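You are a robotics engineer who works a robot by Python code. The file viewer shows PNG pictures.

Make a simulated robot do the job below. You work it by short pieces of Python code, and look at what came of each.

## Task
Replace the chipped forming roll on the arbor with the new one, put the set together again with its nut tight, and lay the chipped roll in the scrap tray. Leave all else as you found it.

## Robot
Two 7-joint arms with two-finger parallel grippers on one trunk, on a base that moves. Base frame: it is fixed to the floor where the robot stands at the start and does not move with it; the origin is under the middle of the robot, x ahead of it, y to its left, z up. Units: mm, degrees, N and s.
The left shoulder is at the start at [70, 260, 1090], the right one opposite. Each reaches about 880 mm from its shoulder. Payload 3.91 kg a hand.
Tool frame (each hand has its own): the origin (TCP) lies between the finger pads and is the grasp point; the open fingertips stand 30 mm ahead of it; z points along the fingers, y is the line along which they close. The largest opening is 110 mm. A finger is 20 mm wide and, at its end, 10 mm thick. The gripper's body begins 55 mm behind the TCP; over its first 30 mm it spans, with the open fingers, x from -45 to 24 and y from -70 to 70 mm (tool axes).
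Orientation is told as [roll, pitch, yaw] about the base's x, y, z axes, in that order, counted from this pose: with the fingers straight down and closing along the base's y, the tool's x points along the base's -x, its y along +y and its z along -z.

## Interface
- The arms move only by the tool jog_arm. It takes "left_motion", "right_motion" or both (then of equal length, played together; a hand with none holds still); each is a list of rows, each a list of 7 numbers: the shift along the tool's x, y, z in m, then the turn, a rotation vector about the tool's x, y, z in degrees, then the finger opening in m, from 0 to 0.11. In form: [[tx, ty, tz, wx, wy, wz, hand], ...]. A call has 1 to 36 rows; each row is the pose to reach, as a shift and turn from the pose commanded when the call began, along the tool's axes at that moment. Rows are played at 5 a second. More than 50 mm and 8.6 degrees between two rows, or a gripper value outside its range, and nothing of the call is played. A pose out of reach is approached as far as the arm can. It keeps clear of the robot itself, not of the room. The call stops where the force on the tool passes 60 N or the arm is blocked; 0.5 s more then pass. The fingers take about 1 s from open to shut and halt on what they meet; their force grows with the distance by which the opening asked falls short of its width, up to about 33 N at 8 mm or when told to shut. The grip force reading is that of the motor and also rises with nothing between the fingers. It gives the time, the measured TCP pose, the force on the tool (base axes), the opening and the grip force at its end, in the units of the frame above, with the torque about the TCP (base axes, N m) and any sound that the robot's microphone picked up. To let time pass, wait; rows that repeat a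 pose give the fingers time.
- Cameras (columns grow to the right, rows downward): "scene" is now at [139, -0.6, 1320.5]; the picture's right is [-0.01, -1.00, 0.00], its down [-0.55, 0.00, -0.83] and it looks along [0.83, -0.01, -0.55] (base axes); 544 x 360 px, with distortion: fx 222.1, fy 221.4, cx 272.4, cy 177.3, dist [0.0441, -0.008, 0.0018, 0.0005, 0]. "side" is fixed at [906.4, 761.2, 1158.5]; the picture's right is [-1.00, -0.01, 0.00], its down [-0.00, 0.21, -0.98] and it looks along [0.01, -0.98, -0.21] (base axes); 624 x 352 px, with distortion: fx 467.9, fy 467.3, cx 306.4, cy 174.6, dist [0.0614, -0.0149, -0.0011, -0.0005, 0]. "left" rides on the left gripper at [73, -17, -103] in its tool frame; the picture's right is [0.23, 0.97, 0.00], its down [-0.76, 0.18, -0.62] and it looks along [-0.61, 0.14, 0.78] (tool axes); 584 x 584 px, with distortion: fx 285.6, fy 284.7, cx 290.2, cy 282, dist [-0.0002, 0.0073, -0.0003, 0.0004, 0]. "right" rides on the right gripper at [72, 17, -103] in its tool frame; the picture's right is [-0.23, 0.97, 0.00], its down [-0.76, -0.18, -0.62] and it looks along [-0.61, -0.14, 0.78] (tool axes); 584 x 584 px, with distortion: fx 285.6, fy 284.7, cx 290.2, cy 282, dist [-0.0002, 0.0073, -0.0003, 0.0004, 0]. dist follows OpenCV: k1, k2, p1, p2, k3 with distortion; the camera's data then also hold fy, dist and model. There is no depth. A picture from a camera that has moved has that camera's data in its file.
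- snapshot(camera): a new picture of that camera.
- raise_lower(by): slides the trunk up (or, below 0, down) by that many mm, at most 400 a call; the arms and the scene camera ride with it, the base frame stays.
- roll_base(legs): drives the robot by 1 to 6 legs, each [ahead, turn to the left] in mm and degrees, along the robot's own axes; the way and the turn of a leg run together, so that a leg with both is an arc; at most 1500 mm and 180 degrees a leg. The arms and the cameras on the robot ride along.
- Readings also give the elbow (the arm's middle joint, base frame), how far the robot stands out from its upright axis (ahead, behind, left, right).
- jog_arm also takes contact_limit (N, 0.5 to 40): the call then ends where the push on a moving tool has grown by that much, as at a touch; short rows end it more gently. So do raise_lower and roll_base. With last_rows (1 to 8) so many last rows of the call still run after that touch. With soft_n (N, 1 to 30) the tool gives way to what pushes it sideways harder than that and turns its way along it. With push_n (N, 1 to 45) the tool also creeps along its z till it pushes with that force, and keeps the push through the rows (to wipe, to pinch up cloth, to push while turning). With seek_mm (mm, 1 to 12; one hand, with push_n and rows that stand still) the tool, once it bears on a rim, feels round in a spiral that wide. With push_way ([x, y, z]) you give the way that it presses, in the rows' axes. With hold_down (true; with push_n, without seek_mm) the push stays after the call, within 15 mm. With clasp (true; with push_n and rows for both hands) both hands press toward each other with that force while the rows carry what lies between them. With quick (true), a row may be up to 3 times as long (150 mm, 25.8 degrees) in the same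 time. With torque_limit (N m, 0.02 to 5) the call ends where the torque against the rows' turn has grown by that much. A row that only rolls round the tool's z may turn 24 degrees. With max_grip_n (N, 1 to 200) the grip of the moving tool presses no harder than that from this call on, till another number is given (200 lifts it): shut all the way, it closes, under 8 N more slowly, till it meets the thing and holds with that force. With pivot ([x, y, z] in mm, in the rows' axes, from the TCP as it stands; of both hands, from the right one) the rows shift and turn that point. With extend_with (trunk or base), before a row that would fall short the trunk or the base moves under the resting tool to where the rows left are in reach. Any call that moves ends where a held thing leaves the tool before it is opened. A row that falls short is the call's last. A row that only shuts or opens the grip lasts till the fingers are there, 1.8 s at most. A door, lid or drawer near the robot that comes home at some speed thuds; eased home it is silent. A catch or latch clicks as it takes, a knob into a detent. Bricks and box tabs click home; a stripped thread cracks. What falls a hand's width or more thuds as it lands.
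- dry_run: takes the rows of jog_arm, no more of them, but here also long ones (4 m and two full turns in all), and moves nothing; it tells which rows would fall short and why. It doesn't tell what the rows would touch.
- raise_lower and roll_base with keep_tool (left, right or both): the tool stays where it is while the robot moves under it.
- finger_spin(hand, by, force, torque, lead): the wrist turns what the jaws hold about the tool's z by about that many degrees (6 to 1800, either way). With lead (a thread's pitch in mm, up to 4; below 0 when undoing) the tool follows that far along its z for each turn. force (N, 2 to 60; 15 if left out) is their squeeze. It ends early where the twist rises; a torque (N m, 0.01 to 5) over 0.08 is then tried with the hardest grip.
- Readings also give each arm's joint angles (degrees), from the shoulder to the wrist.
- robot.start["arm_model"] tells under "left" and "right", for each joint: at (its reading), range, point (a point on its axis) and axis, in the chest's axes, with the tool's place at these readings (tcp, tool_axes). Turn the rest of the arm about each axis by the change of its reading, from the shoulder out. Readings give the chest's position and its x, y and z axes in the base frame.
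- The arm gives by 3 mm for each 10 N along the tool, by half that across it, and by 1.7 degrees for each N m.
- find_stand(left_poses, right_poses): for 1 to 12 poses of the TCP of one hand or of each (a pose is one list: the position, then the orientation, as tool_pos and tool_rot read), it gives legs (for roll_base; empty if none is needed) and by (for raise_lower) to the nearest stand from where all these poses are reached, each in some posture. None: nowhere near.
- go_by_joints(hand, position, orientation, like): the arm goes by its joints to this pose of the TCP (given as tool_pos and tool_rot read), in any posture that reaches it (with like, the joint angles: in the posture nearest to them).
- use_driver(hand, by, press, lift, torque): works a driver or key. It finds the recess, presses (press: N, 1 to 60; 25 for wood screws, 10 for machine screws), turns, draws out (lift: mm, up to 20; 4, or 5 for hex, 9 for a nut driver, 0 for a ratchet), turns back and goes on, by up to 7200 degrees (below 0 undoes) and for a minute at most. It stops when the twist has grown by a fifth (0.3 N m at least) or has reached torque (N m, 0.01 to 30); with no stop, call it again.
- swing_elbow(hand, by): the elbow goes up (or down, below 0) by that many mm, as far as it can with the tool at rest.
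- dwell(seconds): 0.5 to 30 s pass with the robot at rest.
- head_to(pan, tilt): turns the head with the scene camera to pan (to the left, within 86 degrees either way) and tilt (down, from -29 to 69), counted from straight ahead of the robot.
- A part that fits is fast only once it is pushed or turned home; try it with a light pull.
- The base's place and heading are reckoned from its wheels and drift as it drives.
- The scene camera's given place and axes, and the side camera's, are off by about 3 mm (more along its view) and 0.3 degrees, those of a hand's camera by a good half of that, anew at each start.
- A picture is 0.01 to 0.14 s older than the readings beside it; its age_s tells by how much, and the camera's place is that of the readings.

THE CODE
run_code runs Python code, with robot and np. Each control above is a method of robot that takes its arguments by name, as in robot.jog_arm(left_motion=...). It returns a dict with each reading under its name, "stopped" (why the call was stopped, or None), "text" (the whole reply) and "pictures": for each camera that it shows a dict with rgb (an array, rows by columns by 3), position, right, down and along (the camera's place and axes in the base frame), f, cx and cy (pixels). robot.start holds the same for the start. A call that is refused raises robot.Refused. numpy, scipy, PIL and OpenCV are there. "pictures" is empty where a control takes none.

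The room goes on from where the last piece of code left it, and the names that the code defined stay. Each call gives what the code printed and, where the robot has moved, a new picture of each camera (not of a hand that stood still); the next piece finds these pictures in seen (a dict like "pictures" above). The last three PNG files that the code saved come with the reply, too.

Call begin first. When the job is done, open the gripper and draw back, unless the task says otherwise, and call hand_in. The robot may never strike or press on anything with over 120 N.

Request:
begin()

```text
The code runs in /workdir/runs/start0.
clock: 0.0
left_tool_pos: [433.9, 141.3, 1050.2]
left_tool_rot: [-0.1, 0.0, 0.1]
left_ft_force: [-0.2, -0.2, 0.7]
left_ft_torque: [0.01, 0.0, 0.0]
left_gripper_width: 110.1
left_grip_force: 0.0
left_joint angles: [146.4, 16.4, -125.4, 116.6, -51.1, 41.0, -172.5]
left_elbow: [290.8, 343.1, 1387.2]
right_tool_pos: [358.3, -145.8, 1077.0]
right_tool_rot: [0.1, -0.1, 0.0]
right_ft_force: [0.2, -0.2, 0.5]
right_ft_torque: [-0.01, -0.01, 0.0]
right_gripper_width: 110.0
right_grip_force: 0.2
right_joint angles: [133.3, 25.5, -88.2, 128.3, -79.3, 43.0, -162.2]
right_elbow: [327.7, -393.4, 1334.3]
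trunk travel left (down, up): [-600.0, 340.0]
robot x, y, heading: [-1.2, -2.8, -0.2]
stands out: [482.0, 284.0, 415.0, 456.0]
chest position: [0.5, 0.2, 1089.3]
chest axes: [[1.0, 0.0, -0.0001], [0.0, 1.0, 0.0], [0.0001, 0.0, 1.0]]
head pan, tilt: [-0.4, 33.5]
at 0 s; pictures: scene, right, left, side
```

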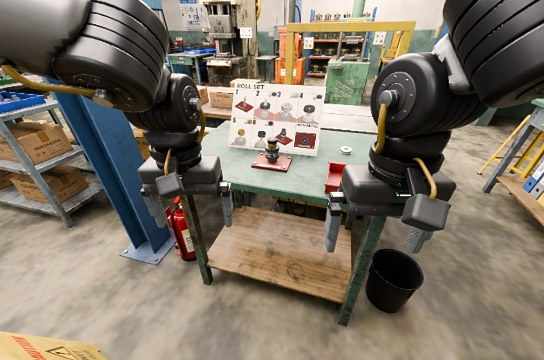

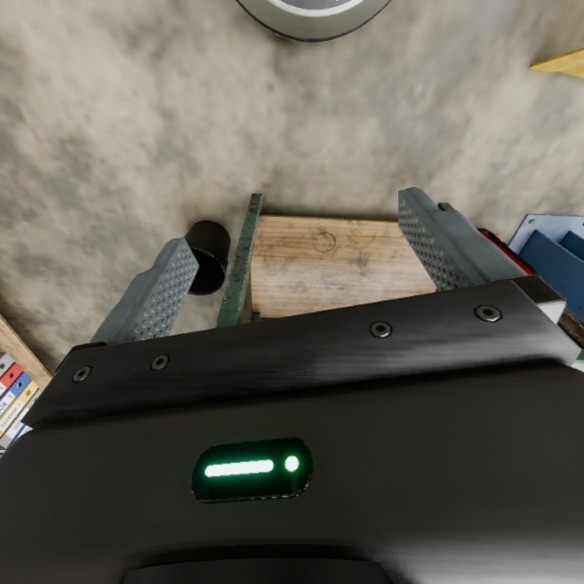

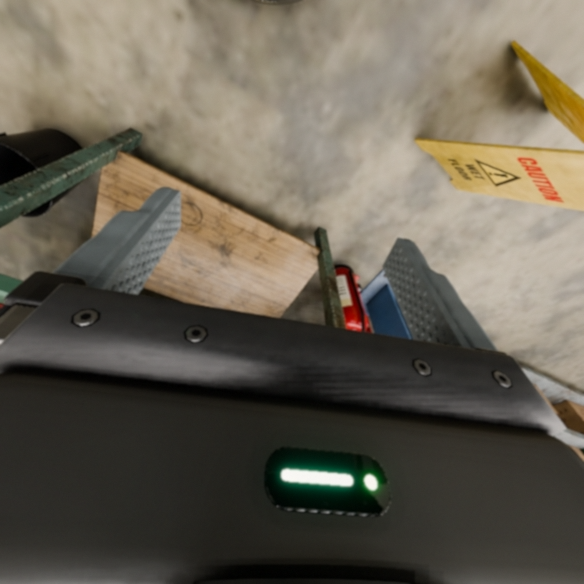

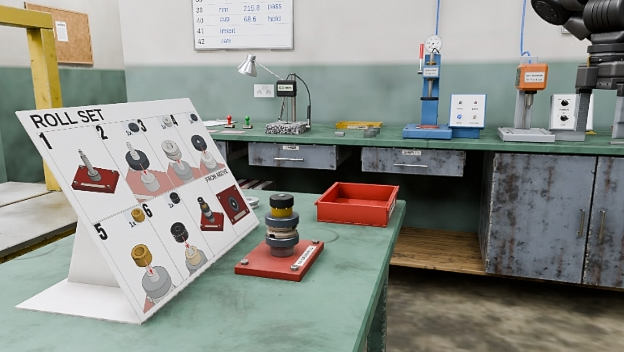

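```python
from PIL import Image
import cv2, json
def save(p, name, box=None, s=3):
    im = Image.fromarray(p['rgb'] if isinstance(p,dict) else p)
    if box: im = im.crop(box)
    im = im.resize((int(im.width*s), int(im.height*s)), Image.LANCZOS)
    im.save(name)
P = robot.start['pictures']
for k,v in P.items():
    print(k, {a:(b if a!='rgb' else b.shape) for a,b in v.items()})
print(robot.start['arm_model'])
print(robot.start.keys())
save(P['side'],'a.png',(0,80,420,340),3.5)
save(P['scene'],'b.png',(190,70,390,230),6)
```

```text
scene {'position': array([ 1.3900e+02, -6.0000e-01,  1.3205e+03]), 'right': array([-0.0061, -1.    ,  0.    ]), 'down': array([-0.5525,  0.0034, -0.8335]), 'along': array([ 0.8335, -0.0051, -0.5525]), 'f': 222.1, 'cx': 272.4, 'cy': 177.3, 'fy': 221.4, 'dist': array([ 0.0441, -0.008 ,  0.0018,  0.0005,  0.    ]), 'model': 'radial', 'age_s': 0.038, 'rgb': (360, 544, 3)}
right {'position': array([ 285.7, -128.9, 1181.6]), 'right': array([0.2269, 0.9739, 0.0019]), 'down': array([ 0.7615, -0.1787,  0.6231]), 'along': array([ 0.6072, -0.1399, -0.7821]), 'f': 285.6, 'cx': 290.2, 'cy': 282.0, 'fy': 284.7, 'dist': array([-0.0002,  0.0073, -0.0003,  0.0004,  0.    ]), 'model': 'radial', 'age_s': 0.021, 'rgb': (584, 584, 3)}
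left {'position': array([ 361.8,  123.8, 1153.7]), 'right': array([-0.2287,  0.9735,  0.001 ]), 'down': array([0.7613, 0.1782, 0.6234]), 'along': array([ 0.6067,  0.1434, -0.7819]), 'f': 285.6, 'cx': 290.2, 'cy': 282.0, 'fy': 284.7, 'dist': array([-0.0002,  0.0073, -0.0003,  0.0004,  0.    ]), 'model': 'radial', 'age_s': 0.045, 'rgb': (584, 584, 3)}
side {'position': array([ 906.4,  761.2, 1158.5]), 'right': array([-1.    , -0.0093,  0.    ]), 'down': array([-0.0019,  0.206 , -0.9786]), 'along': array([ 0.0091, -0.9785, -0.206 ]), 'f': 467.9, 'cx': 306.4, 'cy': 174.6, 'fy': 467.3, 'dist': array([ 0.0614, -0.0149, -0.0011, -0.0005,  0.    ]), 'model': 'radial', 'age_s': 0.052, 'rgb': (352, 624, 3)}
{'left': {'at': [146.35, 16.37, -125.39, 116.61, -51.13, 40.98, -172.46], 'range': [[-66.0, 170.0], [-23.0, 147.0], [-147.0, 147.0], [2.0, 144.0], [-84.0, 84.0], [-115.0, 115.0], [-172.0, 172.0]], 'point': [[69.8, 187.8, 0.1], [69.8, 260.2, 0.1], [130.2, 292.2, 90.8], [289.9, 342.6, 298.3], [384.3, 147.9, 208.8], [434.7, 141.3, 150.3], [434.7, 141.3, 95.3]], 'axis': [[0.0, -1.0, 0.0], [-0.8325, 0.0, 0.554], [-0.5315, -0.2819, -0.7988], [0.5883, 0.5556, -0.5876], [-0.7482, 0.0984, -0.6562], [0.1304, 0.9915, -0.0001], [-0.0005, 0.0001, 1.0]], 'slides': [False, False, False, False, False, False, False], 'tcp': [434.8, 141.3, -39.7], 'tool_axes': [[-1.0, -0.0009, -0.0005], [-0.0009, 1.0, -0.0001], [0.0005, -0.0001, -1.0]]}, 'right': {'at': [133.3, 25.48, -88.21, 128.33, -79.27, 42.95, -162.23], 'range': [[-66.0, 170.0], [-23.0, 147.0], [-147.0, 147.0], [2.0, 144.0], [-84.0, 84.0], [-115.0, 115.0], [-172.0, 172.0]], 'point': [[69.8, -187.8, 0.1], [69.8, -260.1, 0.1], [144.4, -309.0, 70.4], [327.4, -394.9, 244.3], [307.6, -161.9, 234.1], [358.0, -145.7, 177.5], [358.0, -145.6, 122.5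]], 'axis': [[0.0, -1.0, 0.0], [0.6859, 0.0, -0.7277], [0.6569, -0.4302, 0.6192], [-0.6954, -0.0281, 0.7181], [0.6961, 0.2221, 0.6827], [-0.305, 0.9524, 0.0012], [0.0014, 0.0017, -1.0]], 'slides': [False, False, False, False, False, False, False], 'tcp': [358.2, -145.3, -12.5], 'tool_axes': [[-1.0, 0.0002, -0.0014], [0.0002, 1.0, 0.0017], [0.0014, 0.0017, -1.0]]}}
dict_keys(['stopped', 'text', 'clock', 'left_tool_pos', 'left_tool_rot', 'left_ft_force', 'left_ft_torque', 'left_gripper_width', 'left_grip_force', 'left_joint angles', 'left_elbow', 'right_tool_pos', 'right_tool_rot', 'right_ft_force', 'right_ft_torque', 'right_gripper_width', 'right_grip_force', 'right_joint angles', 'right_elbow', 'trunk travel left (down, up)', 'robot x, y, heading', 'stands out', 'chest position', 'chest axes', 'head pan, tilt', 'pictures', 'arm_model'])
at 0 s; pictures: a.png, b.png
```

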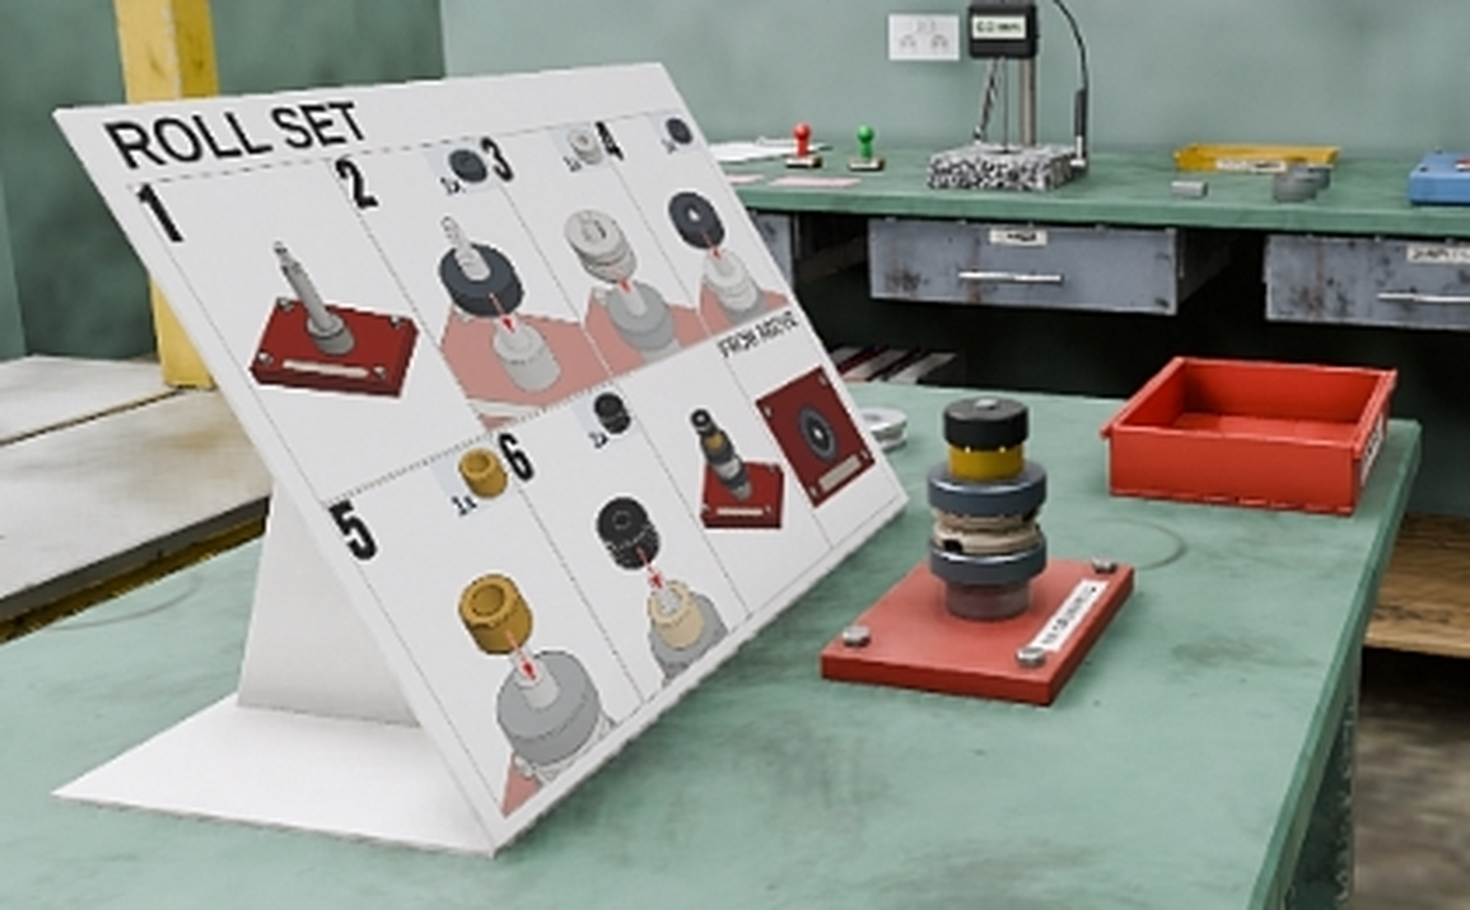

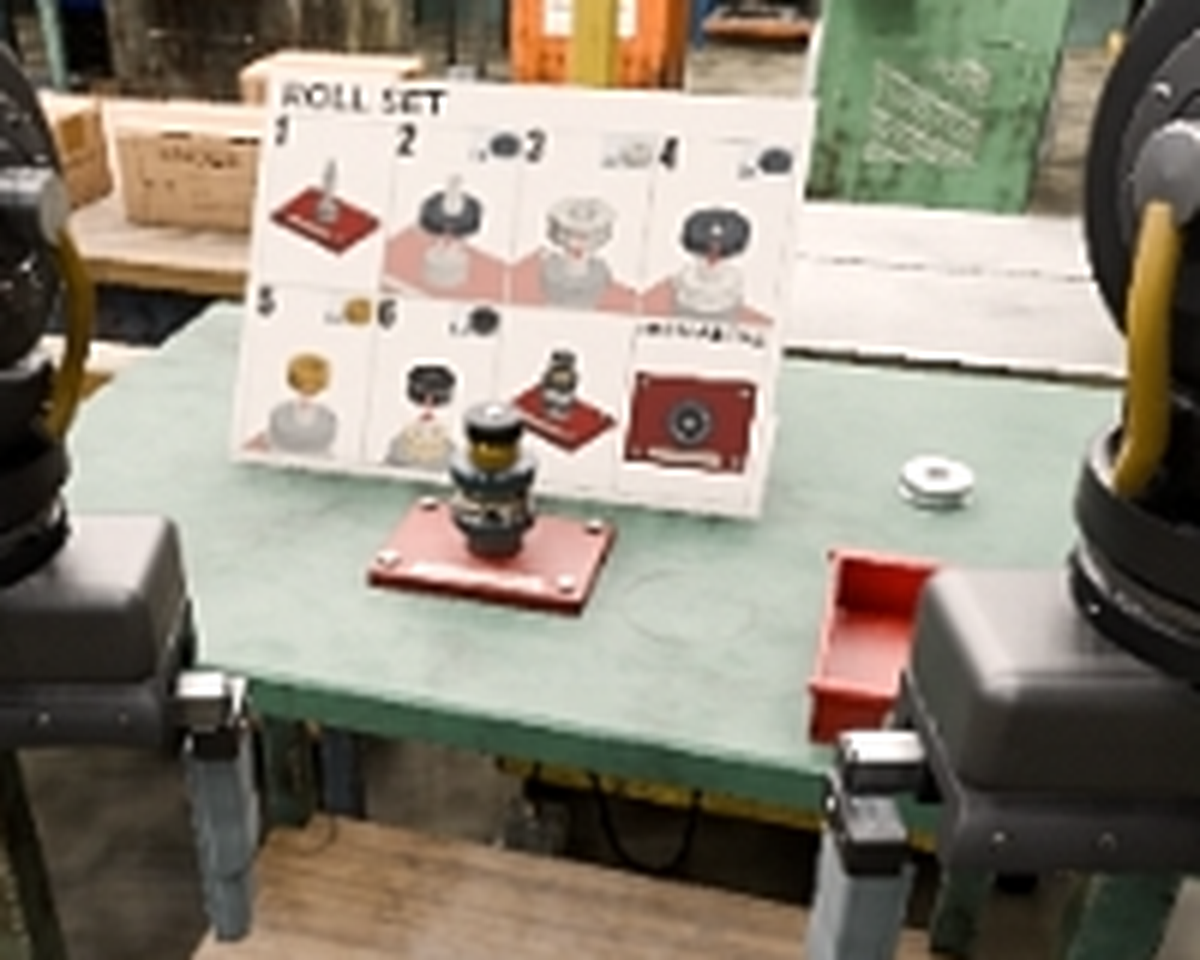

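```python
from scipy.spatial.transform import Rotation as Rot
np.set_printoptions(precision=2, suppress=True, linewidth=150)
def K(p): return np.array([[p['f'],0,p['cx']],[0,p.get('fy',p['f']),p['cy']],[0,0,1.]])
def Rc(p): return np.array([p['right'],p['down'],p['along']],float)
def ray(p,u,v):
    n = cv2.undistortPoints(np.array([[[u,v]]],float),K(p),np.array(p['dist'],float))[0,0]
    d = Rc(p).T@np.array([n[0],n[1],1.]); return np.array(p['position'],float), d/np.linalg.norm(d)
def onz(p,u,v,z):
    o,d=ray(p,u,v); return o+d*(z-o[2])/d[2]
def proj(p,X):
    X=np.atleast_2d(np.array(X,float)); Y=(X-p['position'])@Rc(p).T
    return cv2.projectPoints(Y,np.zeros(3),np.zeros(3),K(p),np.array(p['dist'],float))[0][:,0]
def tri(*obs):
    A=np.zeros((3,3));b=np.zeros(3);rs=[]
    for p,u,v in obs:
        o,d=ray(p,u,v);M=np.eye(3)-np.outer(d,d);A+=M;b+=M@o;rs.append((o,M))
    X=np.linalg.solve(A,b); return X,[round(float(np.linalg.norm(M@(X-o))),1) for o,M in rs]
def sc(u,v): return (P['scene'],190+(u+.5)/6-.5,70+(v+.5)/6-.5)
def sd(u,v): return (P['side'],(u+.5)/3.5-.5,80+(v+.5)/3.5-.5)
print('nut top',tri(sc(493,410),sd(987,405)))
print('bolt FL',tri(sc(388,557),sd(1031,655)))
print('bolt FR',tri(sc(566,582),sd(1104,564)))
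print('bolt BL',tri(sc(430,503),sd(855,634)))
print('plate FL bottom',tri(sc(369,586),sd(1050,705)))
print('card BL',tri(sc(231,460),sd(494,853)))
print('card BR',tri(sc(757,519),sd(908,500)))
print('card TL',tri(sc(271,78),sd(55,110)))
print('card TR',tri(sc(815,100),sd(660,64)))
print('new roll',tri(sc(937,470),sd(876,417)))
print('tray top back L',tri(sc(831,552),sd(1104,430)))
print('tray bot front L',tri(sc(812,742),sd(1352,513)))
```

```text
nut top (array([955.98,  -2.6 , 963.8 ]), [2.1, 2.1])
bolt FL (array([932.84,  69.66, 866.15]), [1.8, 1.8])
bolt FR (array([899.01, -50.56, 865.76]), [1.9, 1.9])
bolt BL (array([1015.37,   43.74,  865.11]), [1.5, 1.5])
plate FL bottom (array([924.07,  83.  , 848.28]), [1.8, 1.8])
card BL (array([1124.01,  209.07,  848.35]), [1.5, 1.5])
card BR (array([1016.9 , -199.12,  851.35]), [0.3, 0.3])
card TL (array([1270.72,  170.71, 1112.15]), [1.3, 1.3])
card TR (array([1163.92, -236.28, 1113.71]), [1.2, 1.2])
new roll (array([1054.84, -338.62,  869.44]), [3.0, 3.0])
tray top back L (array([ 897.06, -222.64,  890.14]), [0.9, 0.9])
tray bot front L (array([ 747.97, -185.28,  848.95]), [0.9, 0.9])
at 0 s; pictures: none, as the robot has not moved
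```

```python
for uv in [(250,680),(830,770)]:
    print('edge',onz(*sc(*uv),849))
for uv in [(1420,425),(1262,905)]:
    print('edge side',onz(*sd(*uv),849))
for uv in [(208,283),(343,323),(390,305),(145,262),(188,258)]:
    print('floor',uv,onz(P['scene'],*uv,0))
print('sign',onz(P['left'],513,42,0),onz(P['left'],417,142,0), onz(P['right'],532,68,0))
save(P['scene'],'a.png',None,2.5)
r=robot.head_to(pan=50,tilt=60)
s=robot.snapshot(camera='scene'); save(s['pictures']['scene'],'b.png',None,2)
r=robot.head_to(pan=0,tilt=65)
s=robot.snapshot(camera='scene'); save(s['pictures']['scene'],'c.png',None,2)
print(r['text'])
```

```text
edge [813.63 147.38 849.  ]
edge [ 723.61 -190.63  849.  ]
edge side [ 667.2  -386.12  849.  ]
edge side [846.45 246.9  849.  ]
floor (208, 283) [943.52 394.51   0.  ]
floor (343, 323) [ 717.58 -380.99    0.  ]
floor (390, 305) [ 812.1  -672.52   -0.  ]
floor (145, 262) [1101.14  853.35    0.  ]
floor (188, 258) [1126.18  575.28    0.  ]
sign [181.94 784.6    0.  ] [501.71 640.7    0.  ] [505.94 638.07   0.  ]
clock: 3.2
left_tool_pos: [433.9, 141.3, 1050.2]
left_tool_rot: [-0.1, 0.0, 0.1]
left_ft_force: [0.0, 1.1, 0.1]
left_ft_torque: [-0.02, -0.01, 0.0]
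left_gripper_width: 110.1
left_grip_force: 0.0
left_joint angles: [146.4, 16.4, -125.4, 116.6, -51.1, 41.0, -172.5]
left_elbow: [290.8, 343.1, 1387.2]
right_tool_pos: [358.3, -145.8, 1077.0]
right_tool_rot: [0.1, -0.1, 0.0]
right_ft_force: [0.3, -0.9, -0.3]
right_ft_torque: [0.0, -0.01, 0.03]
right_gripper_width: 110.0
right_grip_force: 0.0
right_joint angles: [133.3, 25.5, -88.2, 128.3, -79.3, 43.0, -162.2]
right_elbow: [327.7, -393.4, 1334.3]
trunk travel left (down, up): [-600.0, 340.0]
robot x, y, heading: [-1.2, -2.8, -0.2]
stands out: [482.0, 284.0, 415.0, 456.0]
chest position: [0.5, 0.2, 1089.3]
chest axes: [[1.0, 0.0, -0.0001], [0.0, 1.0, 0.0], [0.0001, 0.0, 1.0]]
head pan, tilt: [0.0, 64.9]
at 3 s; pictures: scene, side, a.png, b.png, c.png
```

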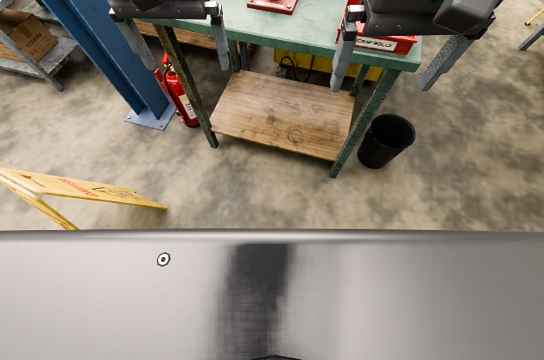

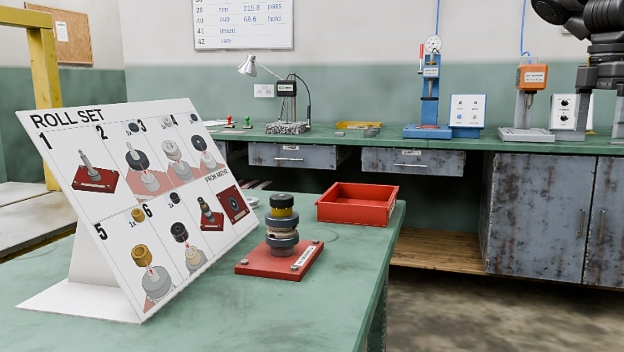

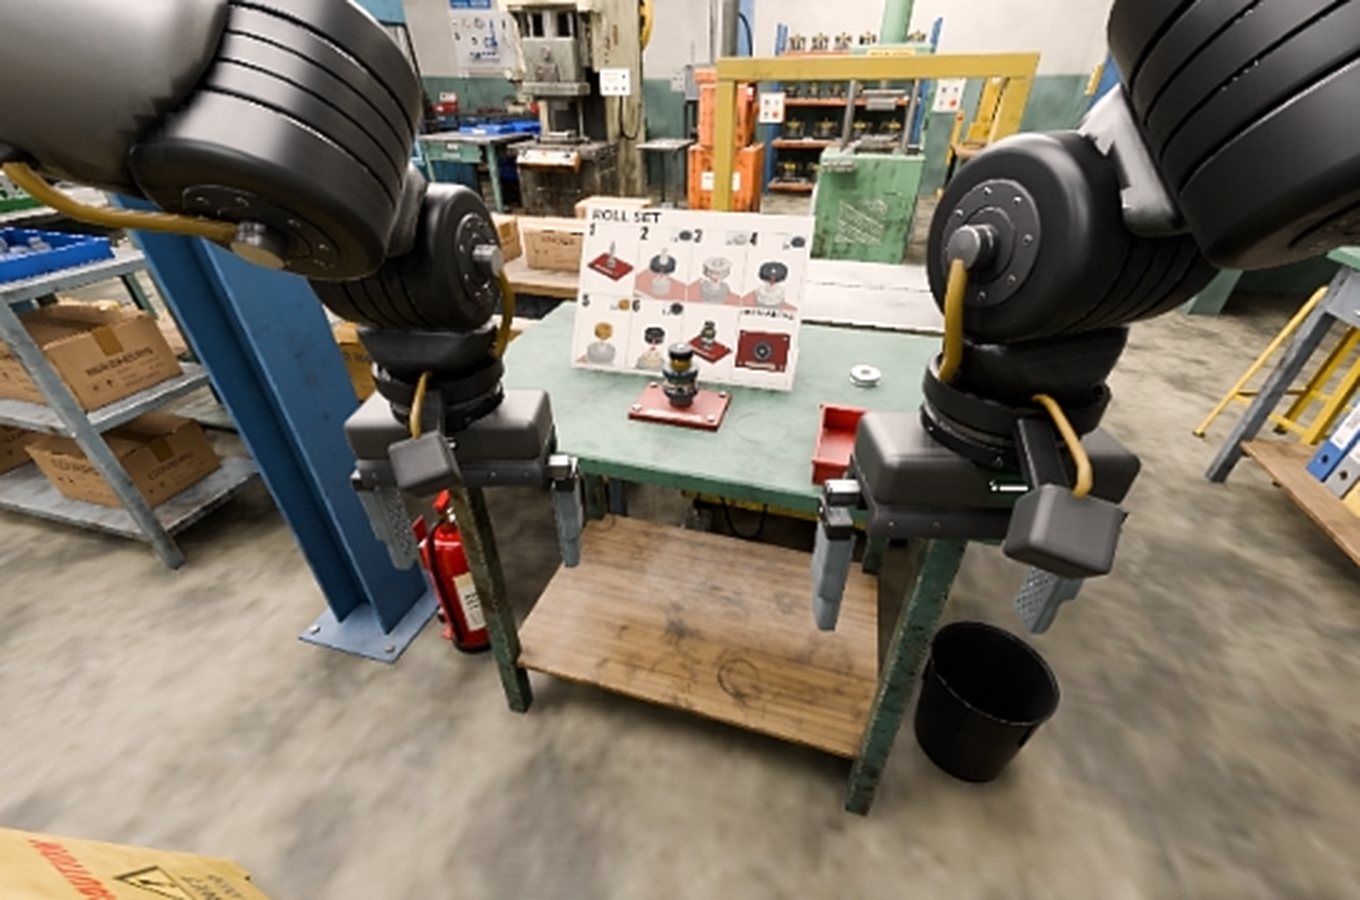

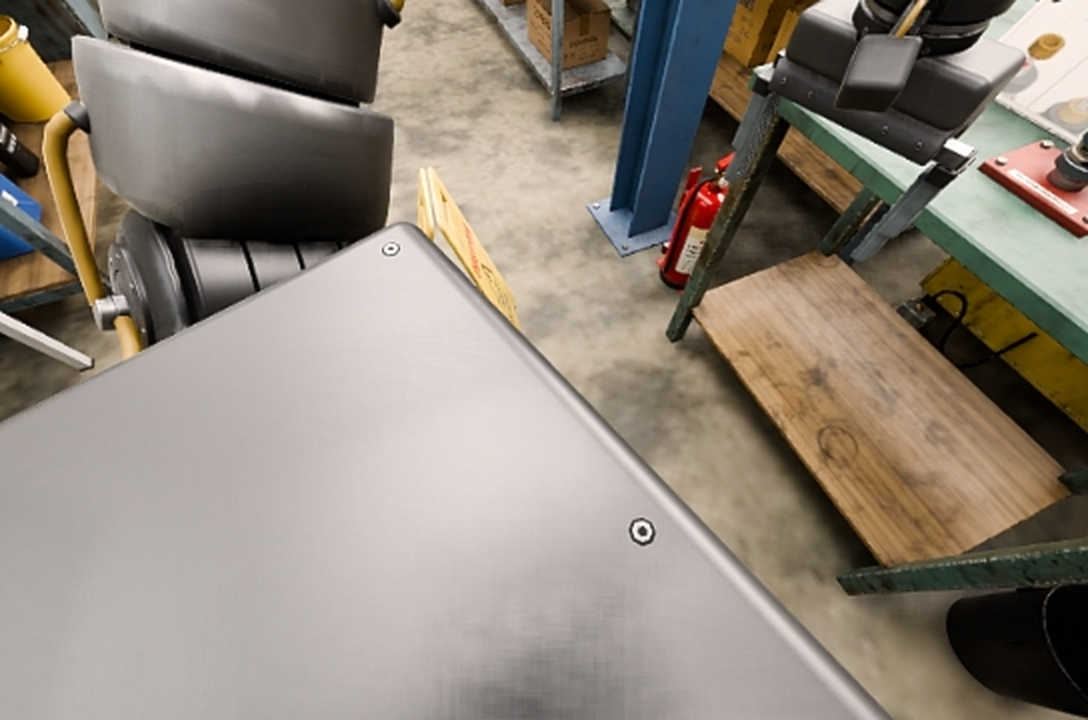

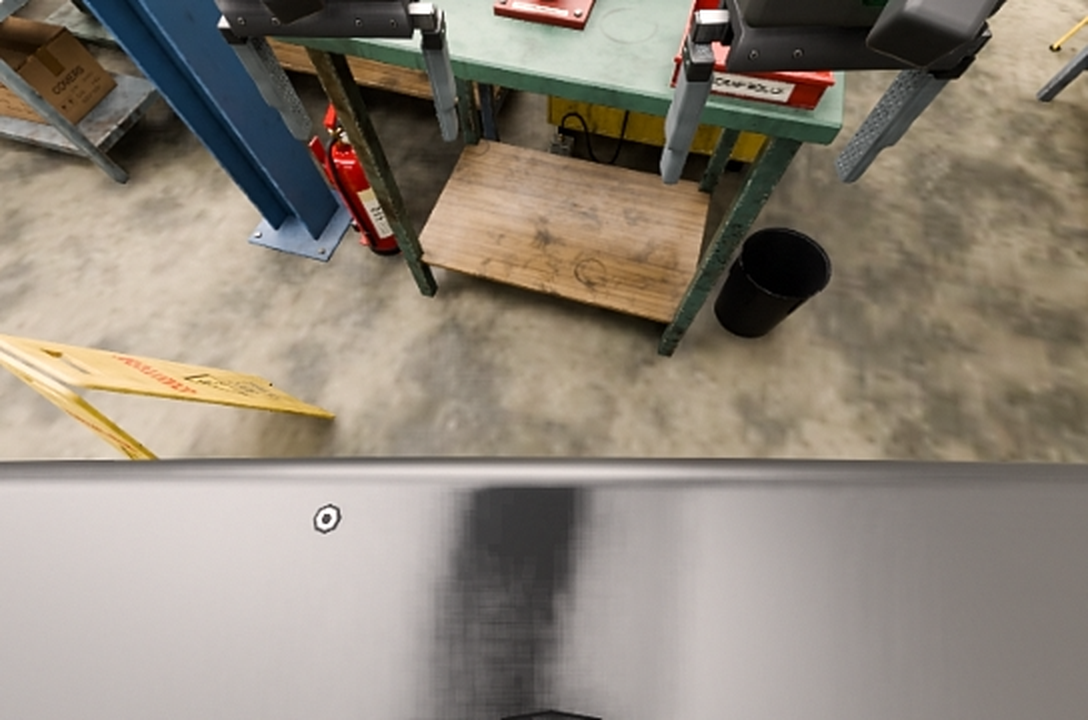

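```python
robot.head_to(pan=0,tilt=40)
r=robot.roll_base(legs=[[0,12],[400,0],[0,-27]])
print(r['text'])
```

```text
clock: 9.5
left_tool_pos: [849.1, 102.4, 1050.2]
left_tool_rot: [0.1, 0.0, -15.0]
left_ft_force: [0.4, 0.9, -0.6]
left_ft_torque: [0.01, -0.01, -0.01]
left_gripper_width: 110.1
left_grip_force: 0.1
left_joint angles: [146.3, 16.3, -125.3, 116.5, -51.2, 41.0, -172.5]
left_elbow: [760.0, 332.9, 1388.1]
right_tool_pos: [699.8, -153.0, 1078.2]
right_tool_rot: [0.1, -0.1, -15.1]
right_ft_force: [0.2, -0.4, 0.5]
right_ft_torque: [0.03, 0.0, -0.01]
right_gripper_width: 110.0
right_grip_force: 0.1
right_joint angles: [133.3, 25.4, -88.2, 128.3, -79.3, 43.0, -162.3]
right_elbow: [604.4, -387.2, 1335.1]
trunk travel left (down, up): [-600.0, 340.0]
robot x, y, heading: [391.7, 80.8, -15.1]
stands out: [483.0, 284.0, 414.0, 456.0]
chest position: [390.1, 80.0, 1090.3]
chest axes: [[0.9657, -0.2598, -0.0001], [0.2598, 0.9657, 0.0005], [-0.0001, -0.0005, 1.0]]
head pan, tilt: [-0.1, 40.0]
at 9 s; pictures: scene, right, left, side
```

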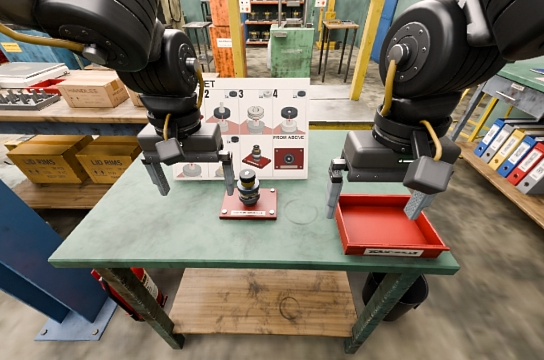

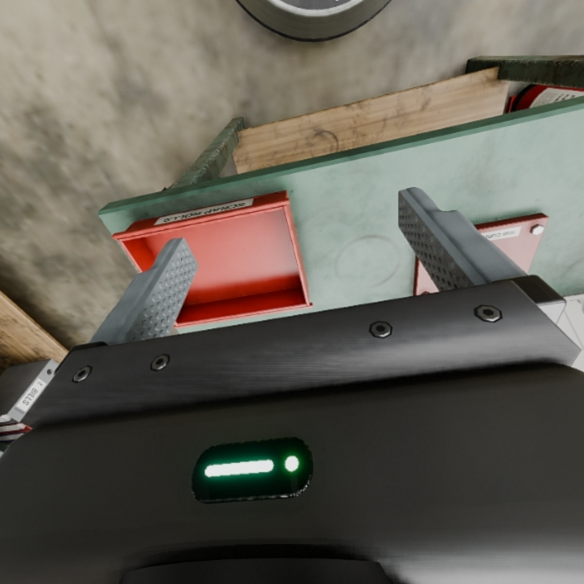

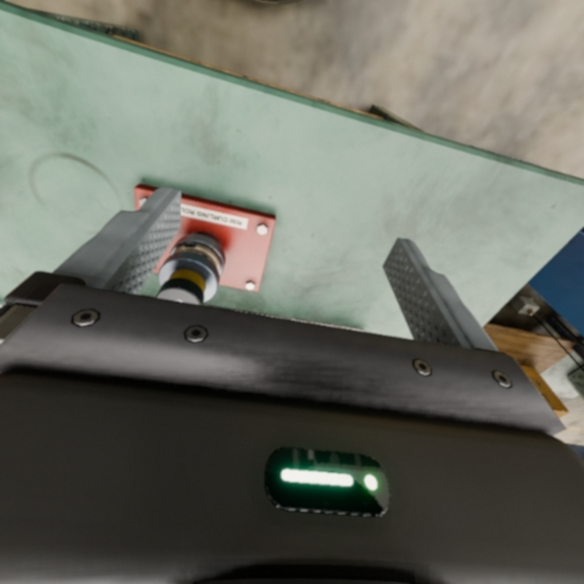

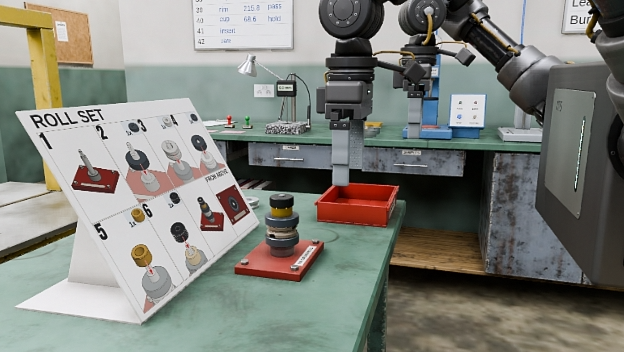

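```python
R0=np.diag([-1.,1,-1])
def RM(rpy): return Rot.from_euler('xyz',rpy,degrees=True).as_matrix()@R0
def RPY(R): return Rot.from_matrix(R@R0).as_euler('xyz',degrees=True)
ST={}
def upd(r):
    for k,v in r.items():
        if k not in('pictures',): ST[k]=v
    return r
upd(r)
GR={'left':110.,'right':110.}
def pose(h): return np.array(ST[h+'_tool_pos'],float), RM(ST[h+'_tool_rot'])
def rows_to(h,pos=None,rpy=None,grip=None,step=35,ang=7,hold=0,frm=None):
    p0,Rr=pose(h) if frm is None else frm
    p1=p0 if pos is None else np.array(pos,float)
    R1=Rr if rpy is None else (RM(rpy) if np.ndim(rpy)==1 else rpy)
    d=Rr.T@(p1-p0); w=Rot.from_matrix(Rr.T@R1).as_rotvec(degrees=True)
    n=max(1,int(np.ceil(max(np.linalg.norm(d)/step,np.linalg.norm(w)/ang))))
    g=(GR[h] if grip is None else grip)/1000
    rows=[list(d*i/n/1000)+list(w*i/n)+[g] for i in range(1,n+1)]
    return rows+[rows[-1]]*hold
def brief(h,r=None):
    r=r or ST
    print(h,'t',r.get('clock'),'pos',r[h+'_tool_pos'],'rot',r[h+'_tool_rot'],'F',r[h+'_ft_force'],'T',r[h+'_ft_torque'],'w',r[h+'_gripper_width'],'gf',r[h+'_grip_force'],'q',r[h+'_joint angles'],'STOP:' ,r.get('stopped'))
    std=('clock','left_','right_','trunk','robot x','stands','chest','head pan')
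    for l in r['text'].split('\n'):
        if not l.startswith(std): print('   >>',l)
def mv(h,pos=None,rpy=None,grip=None,step=35,ang=7,hold=0,quiet=False,**kw):
    rows=rows_to(h,pos,rpy,grip,step,ang,hold)
    assert len(rows)<=36,len(rows)
    r=upd(robot.jog_arm(**{h+'_motion':rows},**kw))
    if grip is not None: GR[h]=grip
    if not quiet: brief(h,r)
    return r
def dry(h,pos=None,rpy=None):
    r=robot.dry_run(**{h+'_motion':rows_to(h,pos,rpy)}); print(h,pos,rpy,'->',r['text'][:600]); return r
def snap(c):
    r=robot.snapshot(camera=c); return r['pictures'][c]
YAW=-15.
EX=np.array([np.cos(np.radians(YAW)),np.sin(np.radians(YAW)),0]); EY=np.array([-EX[1],EX[0],0]); EZ=np.array([0,0,1.])
A=np.array([956.,-2,0])
def B(a,b,z): return A+a*EX+b*EY+z*EZ
dry('left',B(0,0,1020),[0,0,-15])
dry('right',B(0,0,1020),[0,0,-15])
dry('right',[1055,-339,880],[0,0,-15])
dry('left',B(-60,60,1060),[0,-60,-15])
dry('right',B(-60,-60,1060),[0,-60,-15])
save(seen['scene'],'a.png',(150,60,470,280),4)
```

```text
left [ 956.   -2. 1020.] [0, 0, -15] -> left hand would fall short: row 5 (row 5: joint 3, 7 at its end (1 is at the shoulder); short by 11.0 mm and 0.0 degrees; another posture of the arm reaches the last pose; with extend_with the robot looks for a place from which the rows are in reach)
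right [ 956.   -2. 1020.] [0, 0, -15] -> right hand would fall short: row 9 (row 9: the arm would meet the robot's body; short by 27.0 mm and 0.0 degrees; the last pose is in reach with the trunk moved by 50.0 mm; with extend_with the robot looks for a place from which the rows are in reach)
right [1055, -339, 880] [0, 0, -15] -> right hand would fall short: row 4, 5, 6, 7, 8, 9, 10, 11, 12, 13 (row 4: joint 3, 7 at its end (1 is at the shoulder); short by 24.0 mm and 0.0 degrees; another posture of the arm reaches the last pose; with extend_with the robot looks for a place from which the rows are in reach)
left [ 913.57   71.48 1060.  ] [0, -60, -15] -> every row is in reach
right [ 882.52  -44.43 1060.  ] [0, -60, -15] -> every row is in reach
at 9 s; pictures: scene, side, a.png
```

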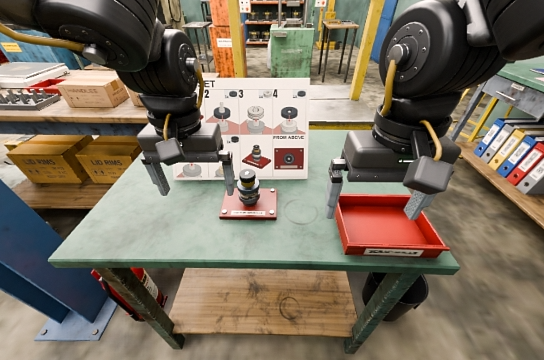

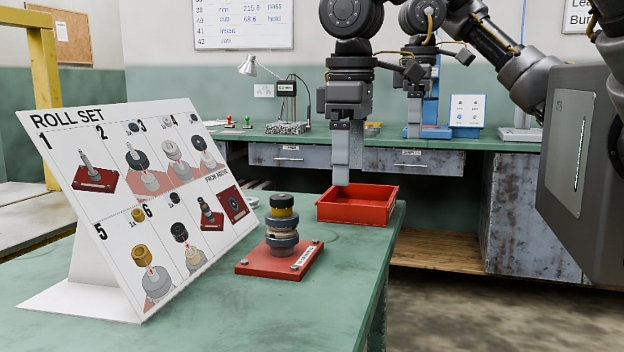

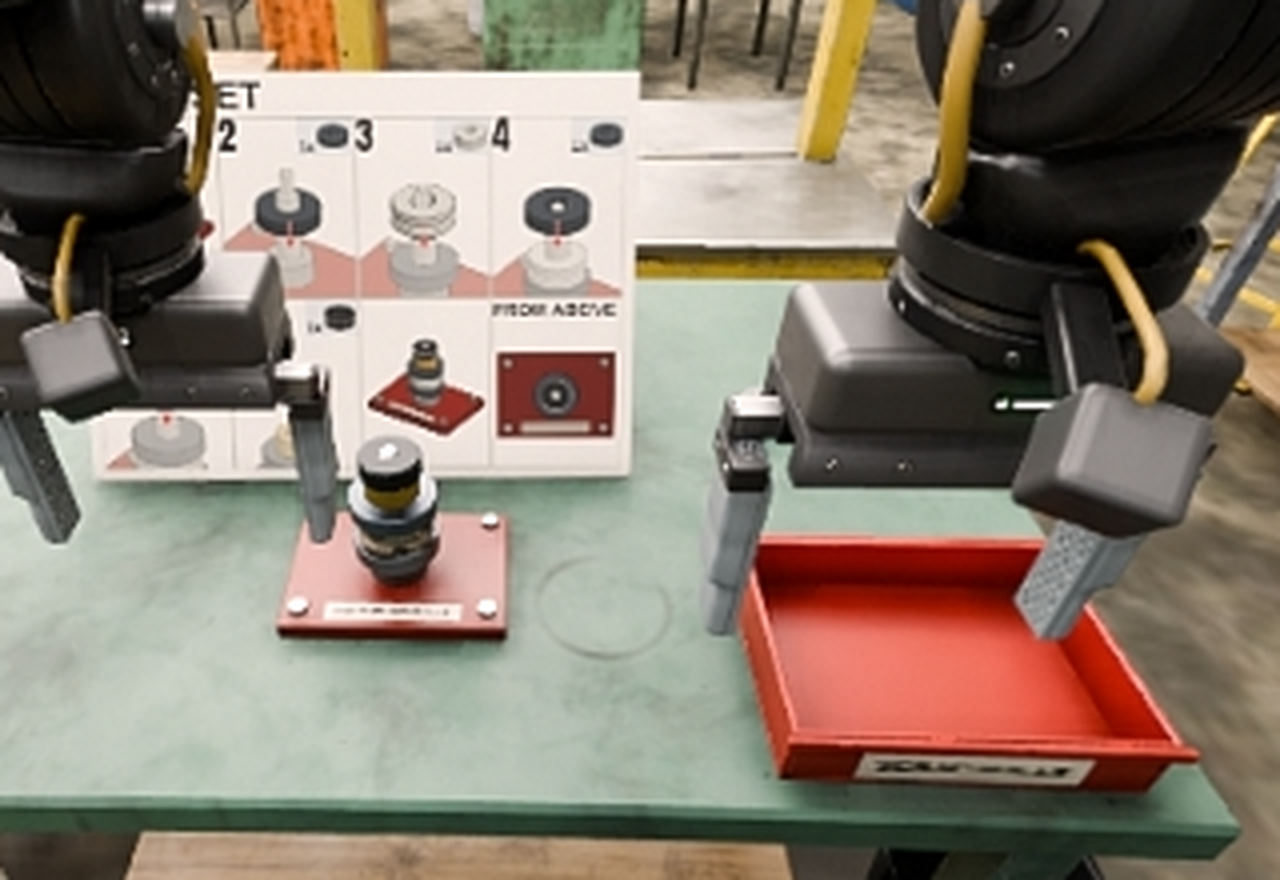

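```python
from scipy.optimize import least_squares
AM=robot.start['arm_model']
def fk(h,q,pts=False):
    m=AM[h]; T=np.eye(4); out=[]
    for i in range(7):
        a=np.array(m['axis'][i]);a=a/np.linalg.norm(a);p=np.array(m['point'][i])
        out.append(T[:3,:3]@p+T[:3,3])
        R=Rot.from_rotvec(a*np.radians(q[i]-m['at'][i])).as_matrix()
        S=np.eye(4);S[:3,:3]=R;S[:3,3]=p-R@p;T=T@S
    p=T[:3,:3]@np.array(m['tcp'])+T[:3,3];R=T[:3,:3]@np.array(m['tool_axes']).T
    return (p,R,np.array(out)) if pts else (p,R)
def chest(dz=0,dx=0,dy=0):
    C=np.array(ST['chest axes']).T
    return np.array(ST['chest position'])+[0,0,dz]+C[:,0]*dx+C[:,1]*dy,C
def fkb(h,q,**k):
    c,C=chest(**k);p,R,o=fk(h,q,True);return c+C@p,C@R,o@C.T+c
for h in('left','right'):
    p,R,o=fkb(h,ST[h+'_joint angles']);print(p,RPY(R),ST[h+'_tool_pos'],o[3],ST[h+'_elbow'])
def ik(h,pos,rpy,n=12,q0=None,**k):
    rg=np.array(AM[h]['range']);mid=rg.mean(1);hw=(rg[:,1]-rg[:,0])/2;Rt=RM(rpy) if np.ndim(rpy)==1 else rpy
    c,C=chest(**k);pt=C.T@(np.array(pos)-c);Rt=C.T@Rt
    def f(q):
        p,R=fk(h,q);return np.r_[p-pt,Rot.from_matrix(R@Rt.T).as_rotvec(degrees=True)*3,((q-mid)/hw)**3*1.0]
    sols=[];rng=np.random.default_rng(0)
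    for i in range(n):
        s=least_squares(f,np.clip(q0,rg[:,0]+.1,rg[:,1]-.1) if (q0 is not None and i==0) else mid+hw*rng.uniform(-.8,.8,7),bounds=(rg[:,0],rg[:,1]),max_nfev=60)
        if np.linalg.norm(s.fun[:6])<1 and not any(np.abs(s.x-t).max()<15 for t in sols): sols.append(s.x)
    sols.sort(key=lambda q:np.abs((q-mid)/hw).max())
    return sols
import time;t=time.time()
for dz in(0,150,280):
  for nm,pp in(('arbor',B(0,0,950)),('new',[1055,-339,875])):
    s=ik('right',pp,[0,0,-15+90],n=5,dz=dz)
    print(dz,nm,[ (np.round(q).tolist(),np.round(fkb('right',q,dz=dz)[2][3]).tolist()) for q in s[:2]])
print(time.time()-t)
```

```text
[ 846.83  102.81 1050.83] [  0.02  -0.05 -15.05] [849.1, 102.4, 1050.2] [ 759.19  334.85 1388.66] [760.0, 332.9, 1388.1]
[ 698.17 -153.1  1077.71] [  0.06  -0.04 -14.98] [699.8, -153.0, 1078.2] [ 603.91 -386.09 1334.5 ] [604.4, -387.2, 1335.1]
0 arbor [([119.0, -19.0, -126.0, 60.0, -62.0, 47.0, 82.0], [731.0, -127.0, 1246.0])]
0 new [([78.0, -1.0, 4.0, 22.0, -22.0, -101.0, -68.0], [754.0, -286.0, 1041.0])]
150 arbor [([99.0, -19.0, -122.0, 55.0, -65.0, 27.0, 77.0], [764.0, -139.0, 1282.0])]
150 new []
280 arbor [([43.0, -22.0, -16.0, 48.0, -40.0, -97.0, -23.0], [679.0, -110.0, 1138.0])]
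280 new []
2.8721506595611572
at 9 s; pictures: none, as the robot has not moved
```

```python
for dz in(0,100,200):
  for h,nm,pp in(('right','arbor',B(0,0,950)),('right','new',[1055,-339,875]),('left','arbor',B(0,0,950))):
    s=ik(h,pp,[0,0,-15],n=7,dz=dz,dx=80)
    print(dz,h,nm,[ (np.round(q).tolist(),np.round(fkb(h,q,dz=dz,dx=80)[2][3]).tolist()) for q in s[:3]])
print(robot.find_stand(right_poses=[list(B(0,0,900))+[0,0,-15],list(B(0,0,1030))+[0,0,-15],[1055,-339,875,0,0,-15]])['text'])
```

```text
0 right arbor [([128.0, -14.0, -123.0, 86.0, -49.0, 39.0, -166.0], [783.0, -174.0, 1298.0])]
0 right new [([106.0, 10.0, -128.0, 54.0, -70.0, 33.0, 134.0], [810.0, -348.0, 1178.0]), ([107.0, -15.0, 131.0, 55.0, 69.0, 34.0, -130.0], [835.0, -229.0, 1181.0])]
0 left arbor [([129.0, 5.0, -123.0, 104.0, -52.0, 30.0, -172.0], [901.0, 221.0, 1313.0])]
100 right arbor [([114.0, -15.0, -123.0, 85.0, -53.0, 26.0, -168.0], [822.0, -180.0, 1322.0])]
100 right new [([94.0, 11.0, -121.0, 47.0, -70.0, 23.0, 130.0], [820.0, -350.0, 1199.0]), ([95.0, -16.0, 123.0, 48.0, 68.0, 24.0, -126.0], [846.0, -231.0, 1203.0])]
100 left arbor [([116.0, 4.0, -125.0, 104.0, -52.0, 17.0, -172.0], [940.0, 204.0, 1340.0])]
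200 right arbor [([101.0, -16.0, -126.0, 79.0, -53.0, 17.0, -172.0], [842.0, -175.0, 1338.0]), ([84.0, -11.0, -96.0, 71.0, -83.0, -4.0, 172.0], [844.0, -205.0, 1248.0])]
200 right new [([81.0, 5.0, -122.0, 30.0, -65.0, 23.0, 123.0], [826.0, -310.0, 1216.0]), ([80.0, -9.0, 118.0, 27.0, 67.0, 21.0, -115.0], [833.0, -273.0, 1212.0])]
200 left arbor [([107.0, -1.0, -136.0, 100.0, -43.0, 10.0, -172.0], [951.0, 171.0, 1380.0])]
legs: [[75.0, 0.0], [0.0, 15.0]]
by: 0.0
at 9 s; pictures: scene, side
```

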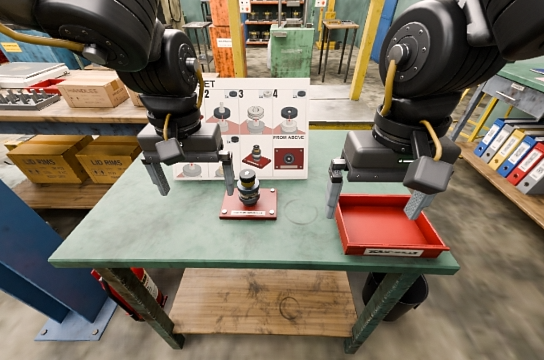

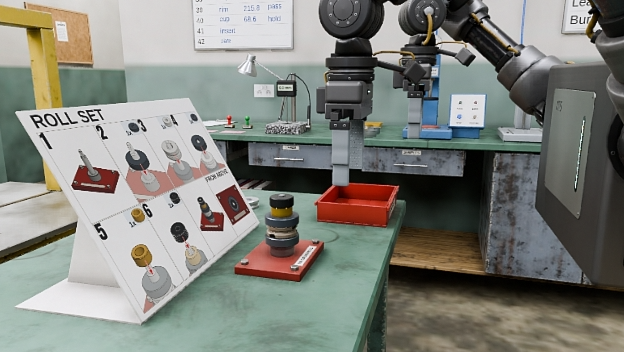

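```python
r=upd(robot.roll_base(legs=[[0,65],[105,0],[0,-65],[32,0]]))
print(r['text'])
```

```text
clock: 17.5
left_tool_pos: [946.5, 177.7, 1051.0]
left_tool_rot: [0.1, -0.1, -14.9]
left_ft_force: [-0.4, 0.4, -0.1]
left_ft_torque: [-0.02, -0.01, 0.0]
left_gripper_width: 110.1
left_grip_force: 0.1
left_joint angles: [146.3, 16.4, -125.2, 116.5, -51.3, 41.1, -172.5]
left_elbow: [858.4, 408.5, 1389.8]
right_tool_pos: [796.9, -79.0, 1078.2]
right_tool_rot: [0.1, -0.2, -14.8]
right_ft_force: [-0.2, 0.2, -0.4]
right_ft_torque: [-0.04, 0.0, 0.0]
right_gripper_width: 110.0
right_grip_force: 0.0
right_joint angles: [133.2, 25.5, -88.1, 128.3, -79.4, 43.0, -162.2]
right_elbow: [704.8, -312.6, 1336.5]
trunk travel left (down, up): [-600.0, 340.0]
robot x, y, heading: [491.4, 151.9, -14.8]
stands out: [481.0, 284.0, 415.0, 456.0]
chest position: [488.1, 153.2, 1090.3]
chest axes: [[0.9663, -0.2573, 0.0013], [0.2573, 0.9663, -0.0001], [-0.0013, 0.0004, 1.0]]
head pan, tilt: [-0.1, 40.0]
at 17 s; pictures: scene, right, left, side
```

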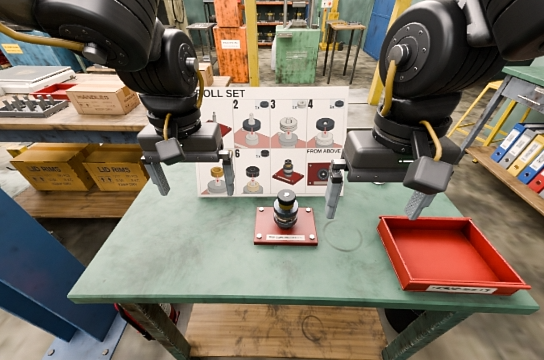

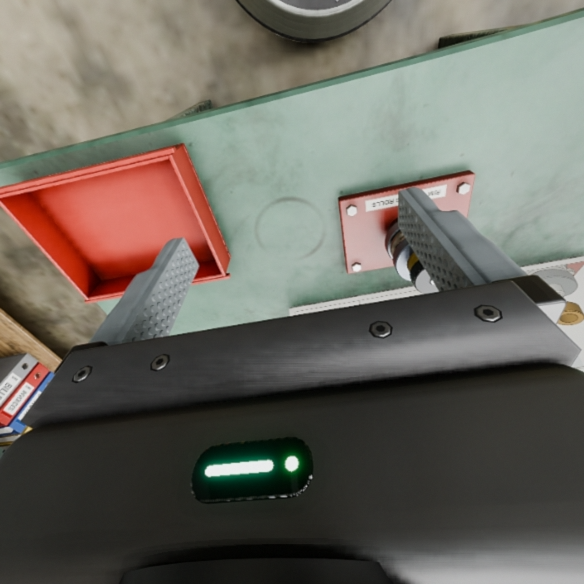

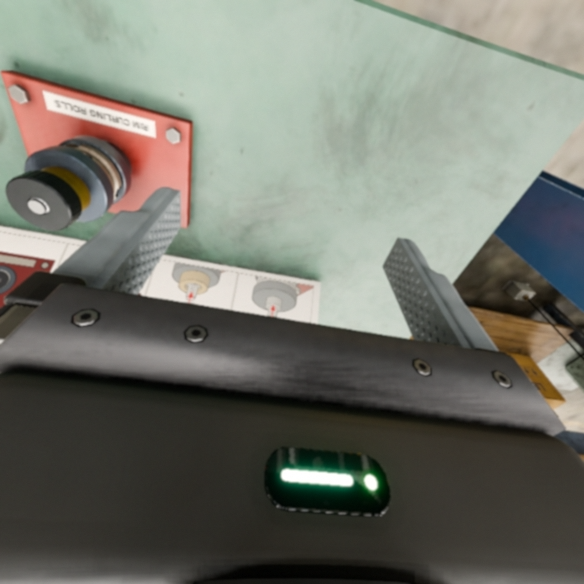

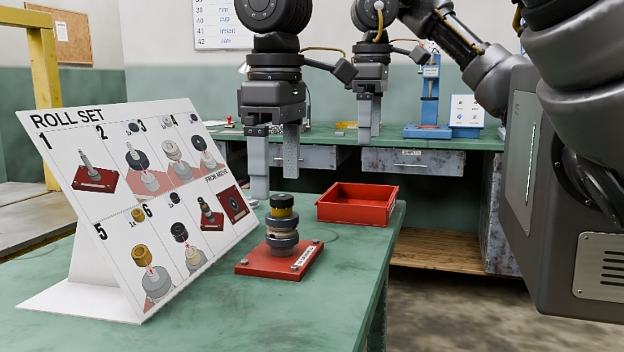

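```python
dry('left',B(90,110,1100),[0,-50,-15])
r=mv('left',B(90,110,1100),[0,-50,-15])
c1=snap('left')
r=mv('left',B(100,-20,1110),[0,-50,-25])
c2=snap('left')
def saverot(p,name,box=None,s=2):
    im=Image.fromarray(p['rgb'])
    if box: im=im.crop(box)
    im=im.resize((int(im.width*s),int(im.height*s)),Image.LANCZOS).rotate(180); im.save(name)
saverot(c1,'a.png',(0,0,584,380),2.6);saverot(c2,'b.png',(0,0,584,380),2.6)
```

```text
left [1071.4    80.96 1100.  ] [0, -50, -15] -> every row is in reach
left t 19.5 pos [1072.0, 81.1, 1099.8] rot [0.1, -50.1, -15.4] F [-1.0, 0.2, -0.7] T [-0.01, -0.01, -0.01] w 110.1 gf 0.0 q [146.4, 3.9, -127.3, 112.8, -53.1, -7.5, -165.9] STOP: None
   >> left joints allow a turn about the tool's z of: [10.0, -340.0]
left t 21.0 pos [1048.6, -48.1, 1111.9] rot [-0.4, -49.8, -24.4] F [-0.5, -0.1, -0.1] T [-0.03, -0.02, 0.0] w 110.1 gf 0.0 q [143.4, -8.1, -122.2, 96.4, -49.6, -1.3, -172.7] STOP: None
   >> left joints allow a turn about the tool's z of: [0.0, -350.0]
at 21 s; pictures: scene, left, side, a.png, b.png
```

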